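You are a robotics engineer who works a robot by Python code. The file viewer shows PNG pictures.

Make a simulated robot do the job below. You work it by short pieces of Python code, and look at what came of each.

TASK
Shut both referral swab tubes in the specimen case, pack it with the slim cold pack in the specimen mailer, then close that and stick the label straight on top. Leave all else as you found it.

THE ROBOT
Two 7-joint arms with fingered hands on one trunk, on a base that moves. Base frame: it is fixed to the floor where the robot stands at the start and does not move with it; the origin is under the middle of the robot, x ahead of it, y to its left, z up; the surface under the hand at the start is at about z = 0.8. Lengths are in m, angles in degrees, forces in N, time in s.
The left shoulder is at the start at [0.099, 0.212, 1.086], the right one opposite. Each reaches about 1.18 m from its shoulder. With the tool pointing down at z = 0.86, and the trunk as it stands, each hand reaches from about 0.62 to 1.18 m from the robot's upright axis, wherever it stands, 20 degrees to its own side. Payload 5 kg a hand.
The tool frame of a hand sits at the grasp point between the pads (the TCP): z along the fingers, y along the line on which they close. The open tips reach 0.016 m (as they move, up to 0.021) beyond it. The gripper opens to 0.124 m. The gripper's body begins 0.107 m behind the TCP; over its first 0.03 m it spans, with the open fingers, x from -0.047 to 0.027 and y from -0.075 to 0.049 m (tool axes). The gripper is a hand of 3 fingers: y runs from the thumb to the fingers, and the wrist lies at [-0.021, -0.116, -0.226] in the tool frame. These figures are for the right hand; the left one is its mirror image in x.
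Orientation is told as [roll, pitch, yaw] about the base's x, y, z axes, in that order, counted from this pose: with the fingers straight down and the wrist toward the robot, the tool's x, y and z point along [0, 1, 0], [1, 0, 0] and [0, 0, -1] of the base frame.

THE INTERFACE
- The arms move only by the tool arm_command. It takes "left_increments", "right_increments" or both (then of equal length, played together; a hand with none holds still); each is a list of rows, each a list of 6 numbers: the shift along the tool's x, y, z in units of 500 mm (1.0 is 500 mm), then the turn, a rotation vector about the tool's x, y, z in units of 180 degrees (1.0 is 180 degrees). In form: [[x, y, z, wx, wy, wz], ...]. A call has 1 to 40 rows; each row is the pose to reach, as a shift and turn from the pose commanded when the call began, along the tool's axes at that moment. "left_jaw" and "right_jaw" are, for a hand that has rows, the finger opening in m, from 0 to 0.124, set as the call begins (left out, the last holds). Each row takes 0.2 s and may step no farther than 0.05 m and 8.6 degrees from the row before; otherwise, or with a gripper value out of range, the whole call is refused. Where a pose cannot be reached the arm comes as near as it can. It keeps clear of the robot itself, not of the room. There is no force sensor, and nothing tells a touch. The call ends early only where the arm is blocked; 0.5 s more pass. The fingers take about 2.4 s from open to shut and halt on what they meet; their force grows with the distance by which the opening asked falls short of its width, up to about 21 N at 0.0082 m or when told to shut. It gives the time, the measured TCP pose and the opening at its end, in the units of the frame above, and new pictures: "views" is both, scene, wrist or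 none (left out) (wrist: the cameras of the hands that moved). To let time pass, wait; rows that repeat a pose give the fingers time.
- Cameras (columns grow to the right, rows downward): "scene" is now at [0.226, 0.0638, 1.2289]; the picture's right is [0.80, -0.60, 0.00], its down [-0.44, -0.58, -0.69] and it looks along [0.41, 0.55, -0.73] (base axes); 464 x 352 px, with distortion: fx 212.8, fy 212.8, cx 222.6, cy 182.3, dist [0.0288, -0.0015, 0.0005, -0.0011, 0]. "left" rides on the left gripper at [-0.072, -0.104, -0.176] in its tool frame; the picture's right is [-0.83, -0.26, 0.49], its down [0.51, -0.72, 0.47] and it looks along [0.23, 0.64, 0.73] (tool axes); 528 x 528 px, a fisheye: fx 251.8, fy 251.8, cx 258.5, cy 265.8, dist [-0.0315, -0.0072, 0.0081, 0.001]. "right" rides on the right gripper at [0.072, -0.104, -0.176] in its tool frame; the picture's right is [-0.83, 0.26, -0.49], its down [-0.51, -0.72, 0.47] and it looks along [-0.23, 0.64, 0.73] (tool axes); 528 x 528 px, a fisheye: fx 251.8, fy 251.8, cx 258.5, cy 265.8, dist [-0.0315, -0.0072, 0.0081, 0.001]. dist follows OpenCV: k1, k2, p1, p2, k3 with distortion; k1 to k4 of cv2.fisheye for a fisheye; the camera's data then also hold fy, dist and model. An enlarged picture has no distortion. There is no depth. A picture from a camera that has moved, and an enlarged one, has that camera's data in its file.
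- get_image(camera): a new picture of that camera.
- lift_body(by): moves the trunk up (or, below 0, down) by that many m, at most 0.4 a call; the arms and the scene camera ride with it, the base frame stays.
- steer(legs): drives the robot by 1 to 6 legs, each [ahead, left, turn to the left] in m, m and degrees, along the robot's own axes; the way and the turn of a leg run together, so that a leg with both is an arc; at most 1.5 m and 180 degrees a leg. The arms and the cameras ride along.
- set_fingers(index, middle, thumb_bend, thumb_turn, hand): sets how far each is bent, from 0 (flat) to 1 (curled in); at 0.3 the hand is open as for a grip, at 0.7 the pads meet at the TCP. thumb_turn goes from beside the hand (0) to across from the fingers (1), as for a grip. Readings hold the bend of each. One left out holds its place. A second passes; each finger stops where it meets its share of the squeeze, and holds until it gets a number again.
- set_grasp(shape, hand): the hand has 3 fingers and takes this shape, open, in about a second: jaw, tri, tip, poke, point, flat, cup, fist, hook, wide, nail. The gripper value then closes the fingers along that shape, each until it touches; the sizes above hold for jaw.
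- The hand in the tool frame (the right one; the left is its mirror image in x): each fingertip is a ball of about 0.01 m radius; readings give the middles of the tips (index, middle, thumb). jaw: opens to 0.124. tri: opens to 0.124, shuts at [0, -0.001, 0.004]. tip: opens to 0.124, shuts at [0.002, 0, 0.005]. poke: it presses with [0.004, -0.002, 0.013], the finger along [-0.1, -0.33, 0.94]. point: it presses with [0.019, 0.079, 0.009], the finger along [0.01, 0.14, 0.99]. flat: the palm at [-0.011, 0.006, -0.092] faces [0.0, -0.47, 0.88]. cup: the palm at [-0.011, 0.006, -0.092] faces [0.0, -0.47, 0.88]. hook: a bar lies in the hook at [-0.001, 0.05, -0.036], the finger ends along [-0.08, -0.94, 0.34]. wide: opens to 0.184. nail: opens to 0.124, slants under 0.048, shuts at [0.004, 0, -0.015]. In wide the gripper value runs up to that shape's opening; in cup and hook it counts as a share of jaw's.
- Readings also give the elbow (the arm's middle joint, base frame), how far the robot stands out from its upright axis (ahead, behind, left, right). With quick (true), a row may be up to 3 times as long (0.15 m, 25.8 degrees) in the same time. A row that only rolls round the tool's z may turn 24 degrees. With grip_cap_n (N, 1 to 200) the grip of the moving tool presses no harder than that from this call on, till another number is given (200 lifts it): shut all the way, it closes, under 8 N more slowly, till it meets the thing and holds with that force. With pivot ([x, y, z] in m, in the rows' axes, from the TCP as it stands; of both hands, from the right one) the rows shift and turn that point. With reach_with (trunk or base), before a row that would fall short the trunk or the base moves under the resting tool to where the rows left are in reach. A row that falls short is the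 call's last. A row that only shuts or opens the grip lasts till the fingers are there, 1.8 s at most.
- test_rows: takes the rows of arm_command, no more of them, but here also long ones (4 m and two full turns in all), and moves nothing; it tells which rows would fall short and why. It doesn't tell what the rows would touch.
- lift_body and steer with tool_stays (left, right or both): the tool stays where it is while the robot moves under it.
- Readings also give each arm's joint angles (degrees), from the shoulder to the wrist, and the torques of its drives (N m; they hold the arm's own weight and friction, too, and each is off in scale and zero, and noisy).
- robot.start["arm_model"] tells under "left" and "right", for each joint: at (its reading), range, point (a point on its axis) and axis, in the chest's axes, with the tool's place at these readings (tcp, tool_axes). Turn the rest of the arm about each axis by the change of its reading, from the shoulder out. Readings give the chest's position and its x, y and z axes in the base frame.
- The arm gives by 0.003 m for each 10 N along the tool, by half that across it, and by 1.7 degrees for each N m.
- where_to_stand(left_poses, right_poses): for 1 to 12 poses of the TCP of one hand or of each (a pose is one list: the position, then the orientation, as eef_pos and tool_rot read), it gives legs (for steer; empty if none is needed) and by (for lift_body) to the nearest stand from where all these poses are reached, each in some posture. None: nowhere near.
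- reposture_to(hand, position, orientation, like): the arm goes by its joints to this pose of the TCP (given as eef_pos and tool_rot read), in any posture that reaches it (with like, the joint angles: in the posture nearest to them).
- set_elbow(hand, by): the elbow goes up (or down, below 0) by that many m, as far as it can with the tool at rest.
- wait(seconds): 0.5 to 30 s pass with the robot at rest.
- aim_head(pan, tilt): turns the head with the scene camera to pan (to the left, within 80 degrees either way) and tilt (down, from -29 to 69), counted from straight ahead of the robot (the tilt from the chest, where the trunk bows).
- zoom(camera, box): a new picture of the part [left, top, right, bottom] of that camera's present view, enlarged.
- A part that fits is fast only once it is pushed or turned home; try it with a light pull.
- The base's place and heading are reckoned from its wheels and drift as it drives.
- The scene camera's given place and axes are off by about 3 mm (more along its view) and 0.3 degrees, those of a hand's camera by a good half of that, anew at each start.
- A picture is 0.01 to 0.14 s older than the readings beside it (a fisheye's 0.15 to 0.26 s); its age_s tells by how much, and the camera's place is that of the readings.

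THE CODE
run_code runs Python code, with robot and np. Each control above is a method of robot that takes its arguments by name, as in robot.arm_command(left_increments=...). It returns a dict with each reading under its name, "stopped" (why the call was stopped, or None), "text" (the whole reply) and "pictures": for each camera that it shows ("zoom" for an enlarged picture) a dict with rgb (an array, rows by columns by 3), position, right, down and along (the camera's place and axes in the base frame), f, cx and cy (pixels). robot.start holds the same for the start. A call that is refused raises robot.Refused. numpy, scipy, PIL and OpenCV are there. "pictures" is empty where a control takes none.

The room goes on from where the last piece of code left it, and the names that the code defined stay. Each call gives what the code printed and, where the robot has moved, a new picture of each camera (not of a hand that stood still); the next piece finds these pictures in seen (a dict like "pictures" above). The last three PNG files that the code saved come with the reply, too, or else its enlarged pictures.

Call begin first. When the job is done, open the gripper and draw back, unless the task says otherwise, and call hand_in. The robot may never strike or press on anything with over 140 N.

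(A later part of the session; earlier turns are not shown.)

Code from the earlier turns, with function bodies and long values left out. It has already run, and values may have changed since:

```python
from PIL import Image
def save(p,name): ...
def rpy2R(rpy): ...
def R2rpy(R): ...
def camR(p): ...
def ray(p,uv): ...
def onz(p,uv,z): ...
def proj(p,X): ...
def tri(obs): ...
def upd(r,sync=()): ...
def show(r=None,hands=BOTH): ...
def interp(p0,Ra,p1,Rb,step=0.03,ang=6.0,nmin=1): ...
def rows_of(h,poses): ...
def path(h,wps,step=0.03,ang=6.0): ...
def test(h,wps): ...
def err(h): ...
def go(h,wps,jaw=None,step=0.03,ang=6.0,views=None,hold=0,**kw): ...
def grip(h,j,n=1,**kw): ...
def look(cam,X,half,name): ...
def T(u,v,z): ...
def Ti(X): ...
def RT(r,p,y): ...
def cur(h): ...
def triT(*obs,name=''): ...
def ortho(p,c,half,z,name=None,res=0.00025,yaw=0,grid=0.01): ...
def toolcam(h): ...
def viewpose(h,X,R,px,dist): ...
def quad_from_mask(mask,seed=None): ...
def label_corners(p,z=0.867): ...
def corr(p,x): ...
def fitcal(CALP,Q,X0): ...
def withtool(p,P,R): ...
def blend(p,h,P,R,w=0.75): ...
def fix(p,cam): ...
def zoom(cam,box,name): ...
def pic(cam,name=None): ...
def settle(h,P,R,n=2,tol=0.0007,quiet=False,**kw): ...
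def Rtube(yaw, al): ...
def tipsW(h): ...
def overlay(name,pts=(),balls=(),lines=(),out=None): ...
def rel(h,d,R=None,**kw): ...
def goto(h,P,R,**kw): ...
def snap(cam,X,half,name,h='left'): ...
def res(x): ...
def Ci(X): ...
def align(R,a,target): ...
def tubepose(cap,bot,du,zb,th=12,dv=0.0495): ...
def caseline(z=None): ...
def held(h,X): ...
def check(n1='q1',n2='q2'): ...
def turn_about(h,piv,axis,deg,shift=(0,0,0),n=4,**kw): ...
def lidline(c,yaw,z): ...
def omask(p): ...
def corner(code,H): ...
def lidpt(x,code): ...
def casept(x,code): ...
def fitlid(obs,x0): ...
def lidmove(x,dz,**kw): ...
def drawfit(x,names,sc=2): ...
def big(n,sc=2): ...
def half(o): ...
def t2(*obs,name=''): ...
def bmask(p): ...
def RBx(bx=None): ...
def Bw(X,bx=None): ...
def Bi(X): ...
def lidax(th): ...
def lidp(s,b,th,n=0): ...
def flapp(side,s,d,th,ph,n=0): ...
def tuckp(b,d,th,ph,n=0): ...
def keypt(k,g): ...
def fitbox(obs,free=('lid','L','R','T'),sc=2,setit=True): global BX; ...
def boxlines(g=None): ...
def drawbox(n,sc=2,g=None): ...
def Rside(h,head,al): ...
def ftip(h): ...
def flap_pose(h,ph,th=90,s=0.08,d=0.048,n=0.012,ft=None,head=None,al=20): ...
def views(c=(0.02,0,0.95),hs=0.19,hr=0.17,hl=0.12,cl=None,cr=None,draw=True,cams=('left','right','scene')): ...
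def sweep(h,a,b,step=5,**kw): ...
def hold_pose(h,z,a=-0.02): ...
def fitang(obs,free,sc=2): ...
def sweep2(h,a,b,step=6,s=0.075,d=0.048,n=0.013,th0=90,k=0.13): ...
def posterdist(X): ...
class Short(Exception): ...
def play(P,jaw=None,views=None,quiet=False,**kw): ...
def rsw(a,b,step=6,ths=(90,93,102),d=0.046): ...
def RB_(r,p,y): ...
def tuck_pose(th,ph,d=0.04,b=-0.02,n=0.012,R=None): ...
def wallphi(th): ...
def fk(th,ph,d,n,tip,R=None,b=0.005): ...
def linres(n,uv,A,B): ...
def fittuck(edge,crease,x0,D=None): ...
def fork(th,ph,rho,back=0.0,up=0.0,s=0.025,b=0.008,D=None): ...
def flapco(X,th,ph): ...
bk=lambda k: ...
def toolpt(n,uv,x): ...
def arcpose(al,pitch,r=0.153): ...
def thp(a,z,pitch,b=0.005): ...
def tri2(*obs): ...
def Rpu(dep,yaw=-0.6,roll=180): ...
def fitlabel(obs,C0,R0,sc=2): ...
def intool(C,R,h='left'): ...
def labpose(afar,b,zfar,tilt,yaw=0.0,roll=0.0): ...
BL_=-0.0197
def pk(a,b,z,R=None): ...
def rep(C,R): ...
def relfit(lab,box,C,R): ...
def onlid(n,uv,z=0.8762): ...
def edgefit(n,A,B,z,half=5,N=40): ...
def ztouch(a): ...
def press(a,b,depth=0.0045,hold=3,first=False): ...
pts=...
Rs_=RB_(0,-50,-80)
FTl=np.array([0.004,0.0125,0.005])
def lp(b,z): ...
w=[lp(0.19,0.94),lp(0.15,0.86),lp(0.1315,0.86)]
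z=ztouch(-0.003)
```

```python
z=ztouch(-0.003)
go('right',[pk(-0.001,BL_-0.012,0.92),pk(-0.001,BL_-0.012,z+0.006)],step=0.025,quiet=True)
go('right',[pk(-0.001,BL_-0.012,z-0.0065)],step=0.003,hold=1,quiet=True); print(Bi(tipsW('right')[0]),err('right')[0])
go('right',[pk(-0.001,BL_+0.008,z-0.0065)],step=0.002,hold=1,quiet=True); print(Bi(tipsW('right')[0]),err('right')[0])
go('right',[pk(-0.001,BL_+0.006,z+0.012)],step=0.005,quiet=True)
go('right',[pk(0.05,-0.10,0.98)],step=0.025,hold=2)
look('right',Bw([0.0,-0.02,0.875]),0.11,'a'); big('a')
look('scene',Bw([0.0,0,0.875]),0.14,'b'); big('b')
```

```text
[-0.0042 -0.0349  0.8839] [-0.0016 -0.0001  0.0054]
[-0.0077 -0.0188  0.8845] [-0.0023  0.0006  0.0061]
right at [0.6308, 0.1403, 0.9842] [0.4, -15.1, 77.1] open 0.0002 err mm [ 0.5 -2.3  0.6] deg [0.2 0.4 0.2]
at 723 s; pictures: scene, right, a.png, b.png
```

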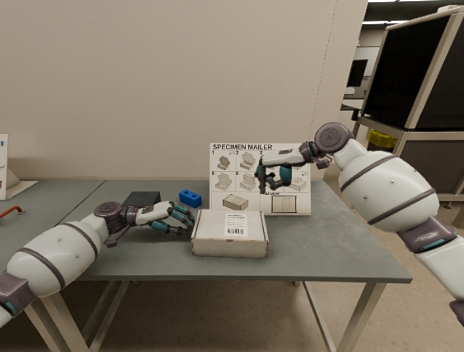

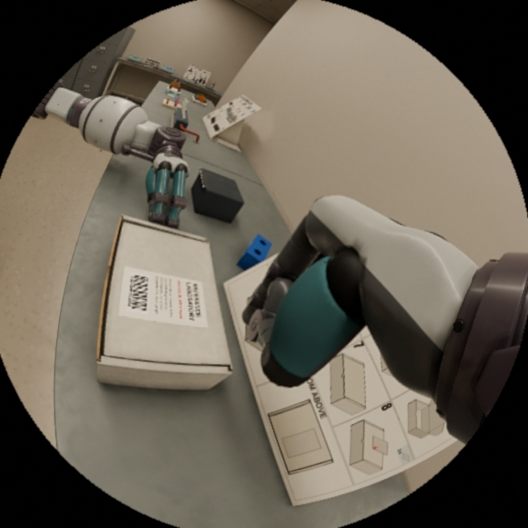

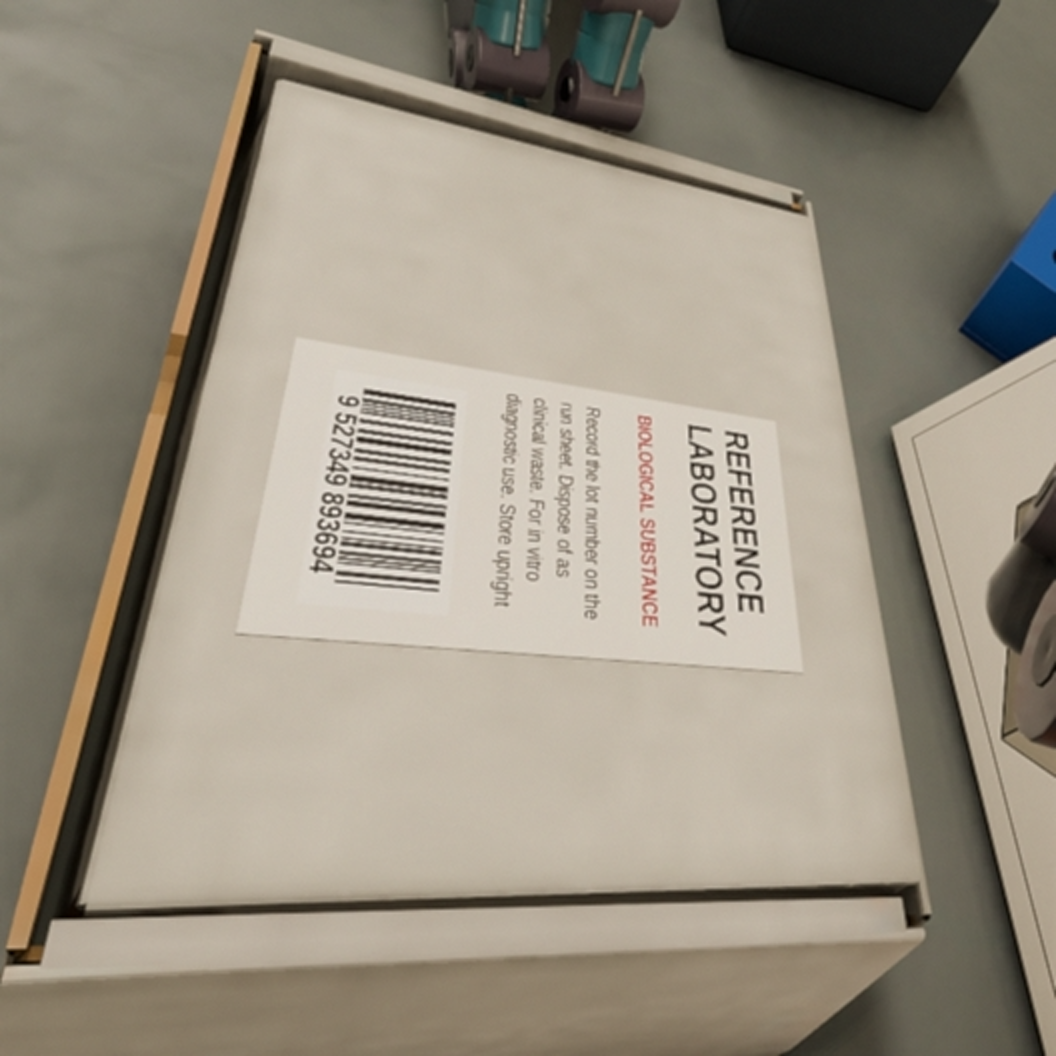

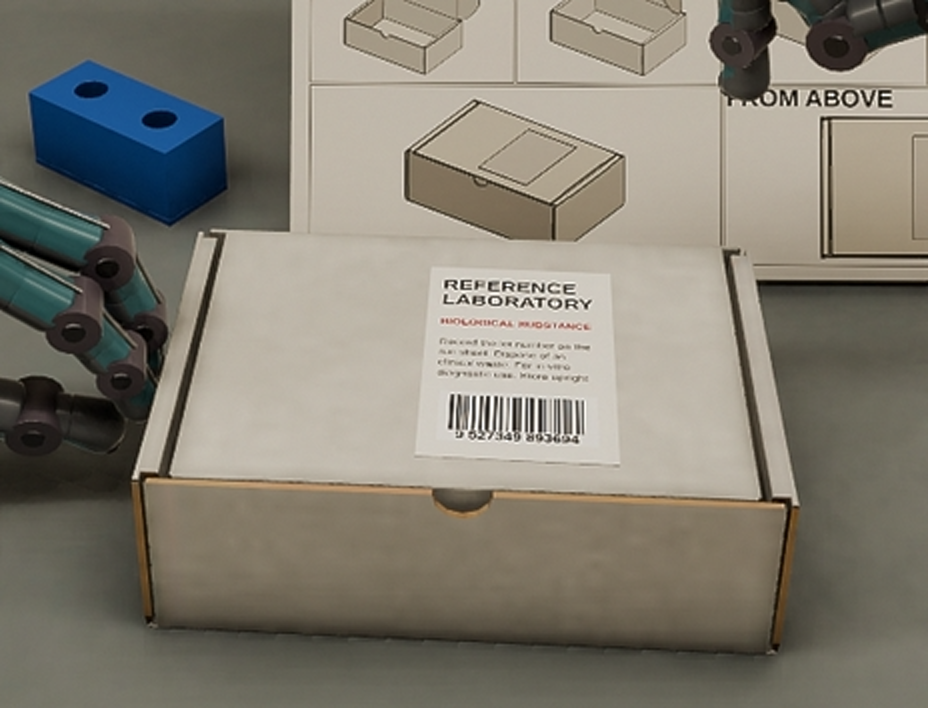

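```python
wl=[lp(0.16,0.875),lp(0.19,0.97),(T(0.50,0.42,1.04),RT(0,-30,-20))]
wr=[(T(0.56,-0.14,1.04),RT(0,-25,35)),(T(0.50,-0.24,1.04),RT(0,-30,15))]
print(test('left',wl)); print(test('right',wr))
go('left',wl[:1],step=0.012,quiet=True); go('left',wl[1:],step=0.03,ang=6)
go('right',wr,step=0.03,ang=6)
upd(robot.set_grasp(shape='jaw',hand='right')); upd(robot.set_grasp(shape='jaw',hand='left'))
grip('left',0.124,3,grip_cap_n=200); grip('right',0.124,3)
upd(robot.wait(seconds=8)); show()
look('scene',T(0.68,0.16,0.87),0.40,'a'); big('a')
look('scene',Bw([0.0,0,0.875]),0.14,'b'); big('b')
Image.fromarray(np.asarray(robot.start['pictures']['scene']['rgb']).astype(np.uint8)).resize((928,704)).save('c.png')
```

```text
every row is in reach
left fingertips at the last pose, as now bent (base frame): [[0.381, 0.529, 1.039], [0.383, 0.553, 1.039], [0.359, 0.54, 1.028]]
every row is in reach
right fingertips at the last pose, as now bent (base frame): [[0.546, -0.091, 1.037], [0.525, -0.125, 1.087], [0.517, -0.104, 1.081]]
left at [0.3666, 0.5399, 1.0375] [-0.2, -30.2, -4.2] open 0.0046 err mm [-3.   1.6 -2.5] deg [-0.2 -0.2  0.2]
right at [0.5437, -0.0982, 1.0419] [0.3, -29.7, 30.4] open 0.0002 err mm [-2.3 -0.5  1.9] deg [0.1 0.4 0. ]
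left at [0.3662, 0.5403, 1.0375] [-0.1, -30.1, -4.3] open 0.1231 err mm [-3.4  2.  -2.5] deg [-0.1 -0.1  0.1]
right at [0.5442, -0.0966, 1.041] [0.4, -29.7, 30.3] open 0.1222 err mm [-1.8  1.1  1. ] deg [ 0.1  0.4 -0. ]
t 742.7 stopped None base [-0.2381, 0.0411, 15.6]
  left [0.3662, 0.5403, 1.0375] [-0.1, -30.1, -4.3] open 0.1209 J [98.4, 82.9, -62.5, 126.1, 51.9, -35.4, 41.7] elb [-0.2536, 0.7423, 1.1397]
  right [0.5441, -0.0966, 1.0411] [0.4, -29.7, 30.3] open 0.1222 J [54.1, 65.7, -6.3, 126.1, 52.7, -55.3, 27.4] elb [0.1178, -0.5275, 0.9907]
at 743 s; pictures: scene, right, left, a.png, b.png, c.png
```

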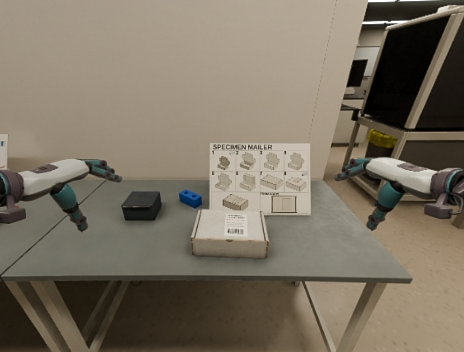

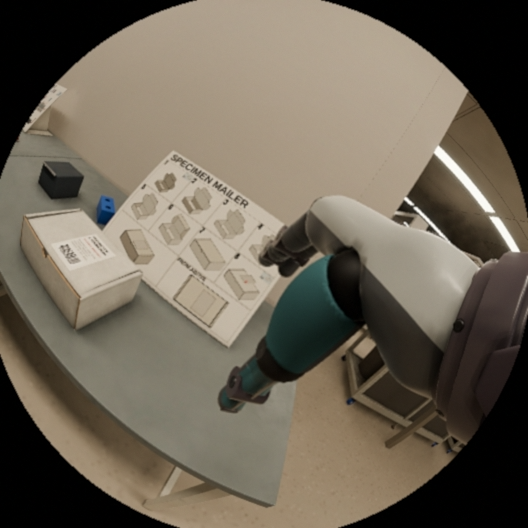

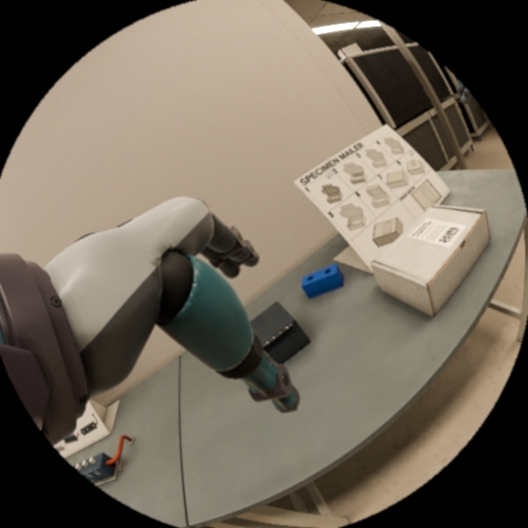

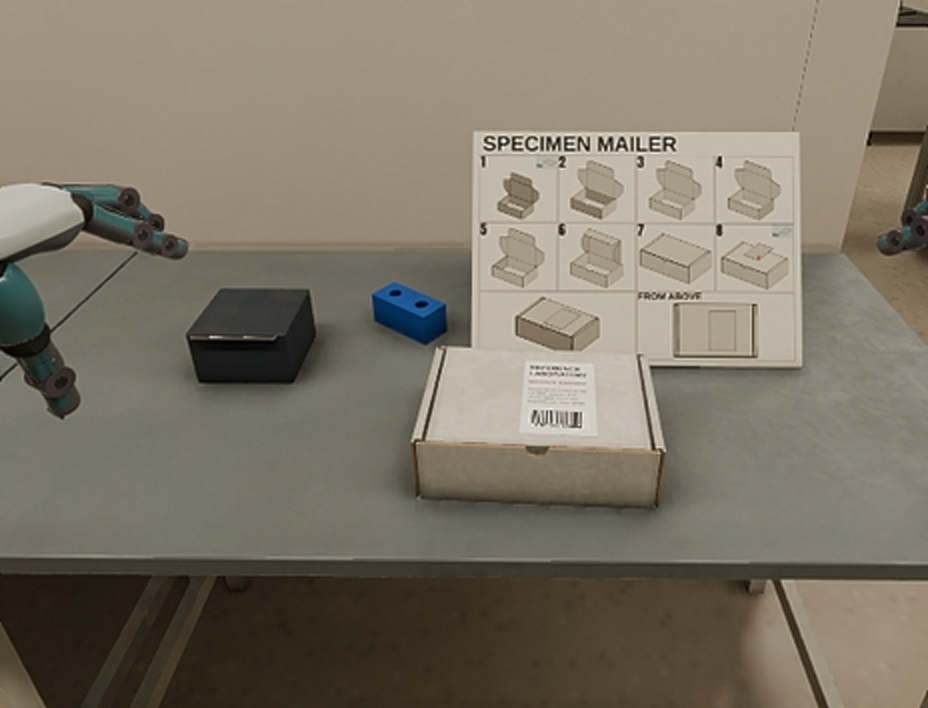

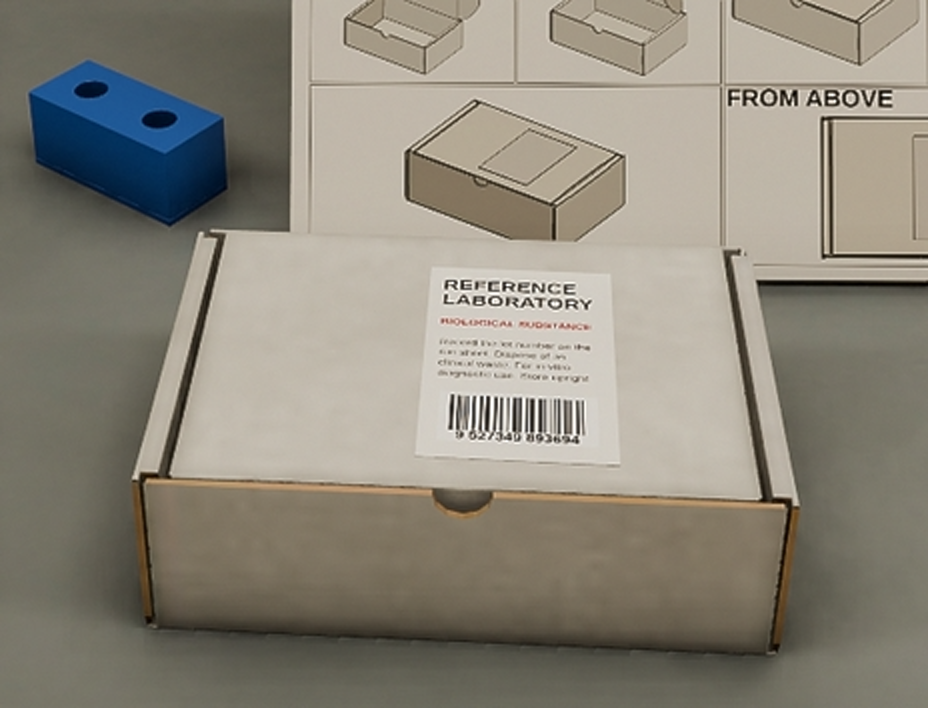

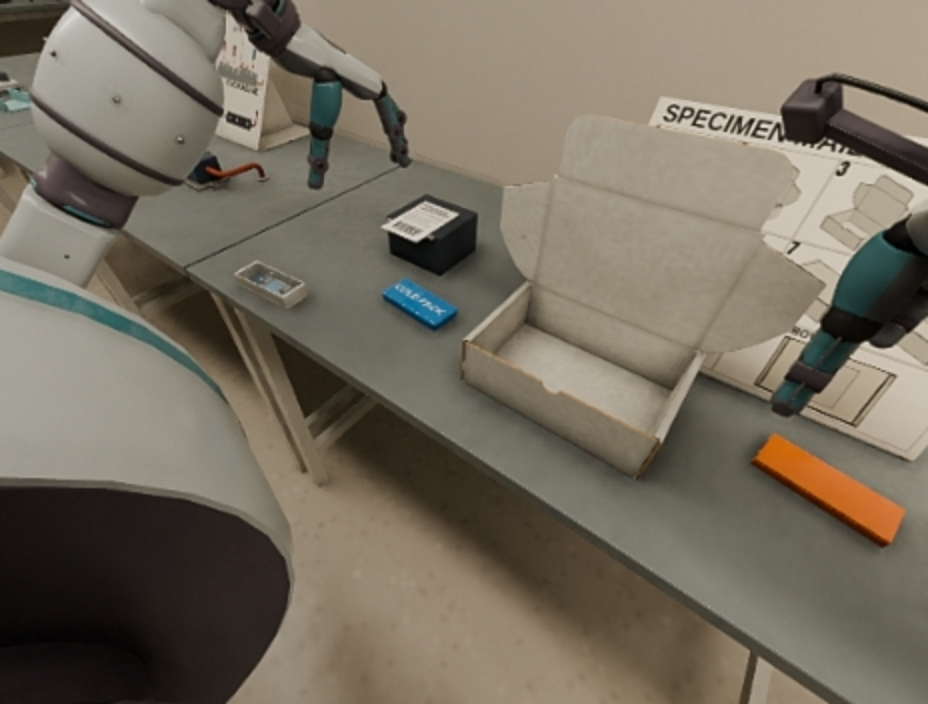

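```python
upd(robot.wait(seconds=2)); show()
look('scene',Bw([0.0,0,0.875]),0.14,'b'); big('b')
look('right',Bw([0.0,0,0.86]),0.16,'a'); big('a')
```

```text
t 744.7 stopped None base [-0.2381, 0.0411, 15.6]
  left [0.3662, 0.5403, 1.0375] [-0.1, -30.1, -4.3] open 0.1209 J [98.4, 82.9, -62.5, 126.1, 51.9, -35.4, 41.7] elb [-0.2536, 0.7423, 1.1397]
  right [0.5441, -0.0966, 1.0411] [0.4, -29.7, 30.3] open 0.1222 J [54.1, 65.7, -6.3, 126.1, 52.7, -55.3, 27.4] elb [0.1178, -0.5275, 0.9907]
at 745 s; pictures: scene, b.png, a.png
```

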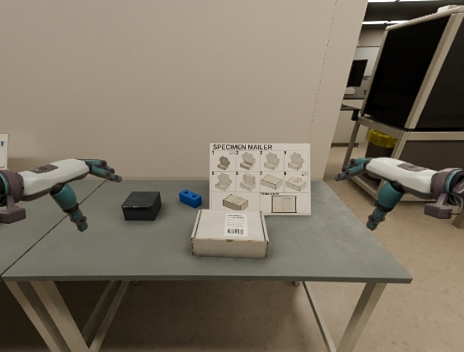

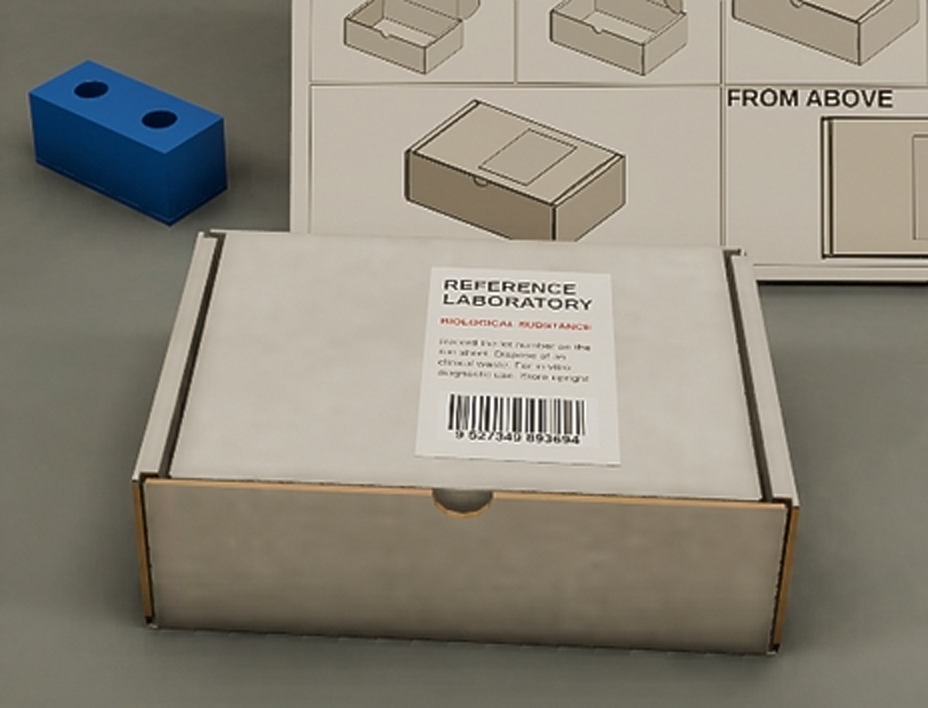

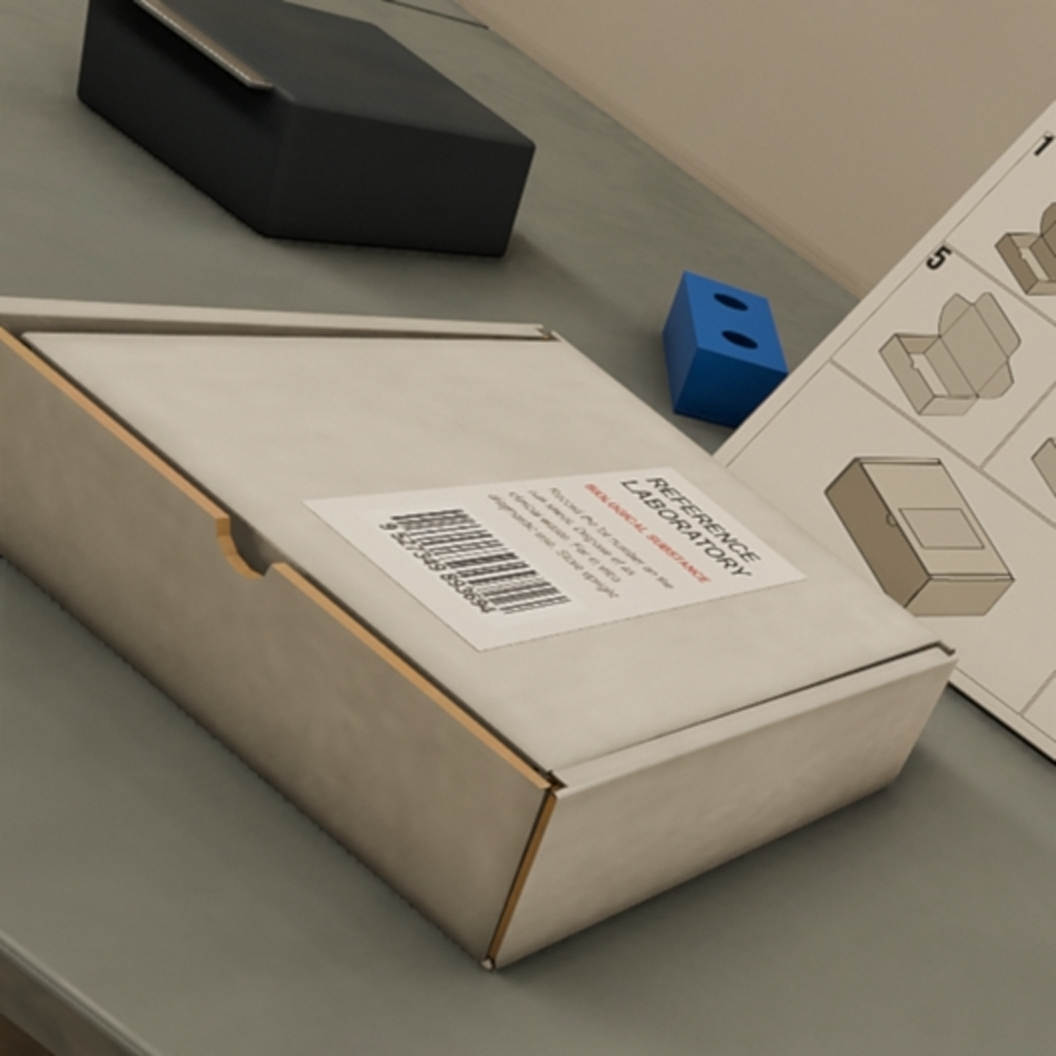

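Request:
hand_in()

```text
Handed in.
```

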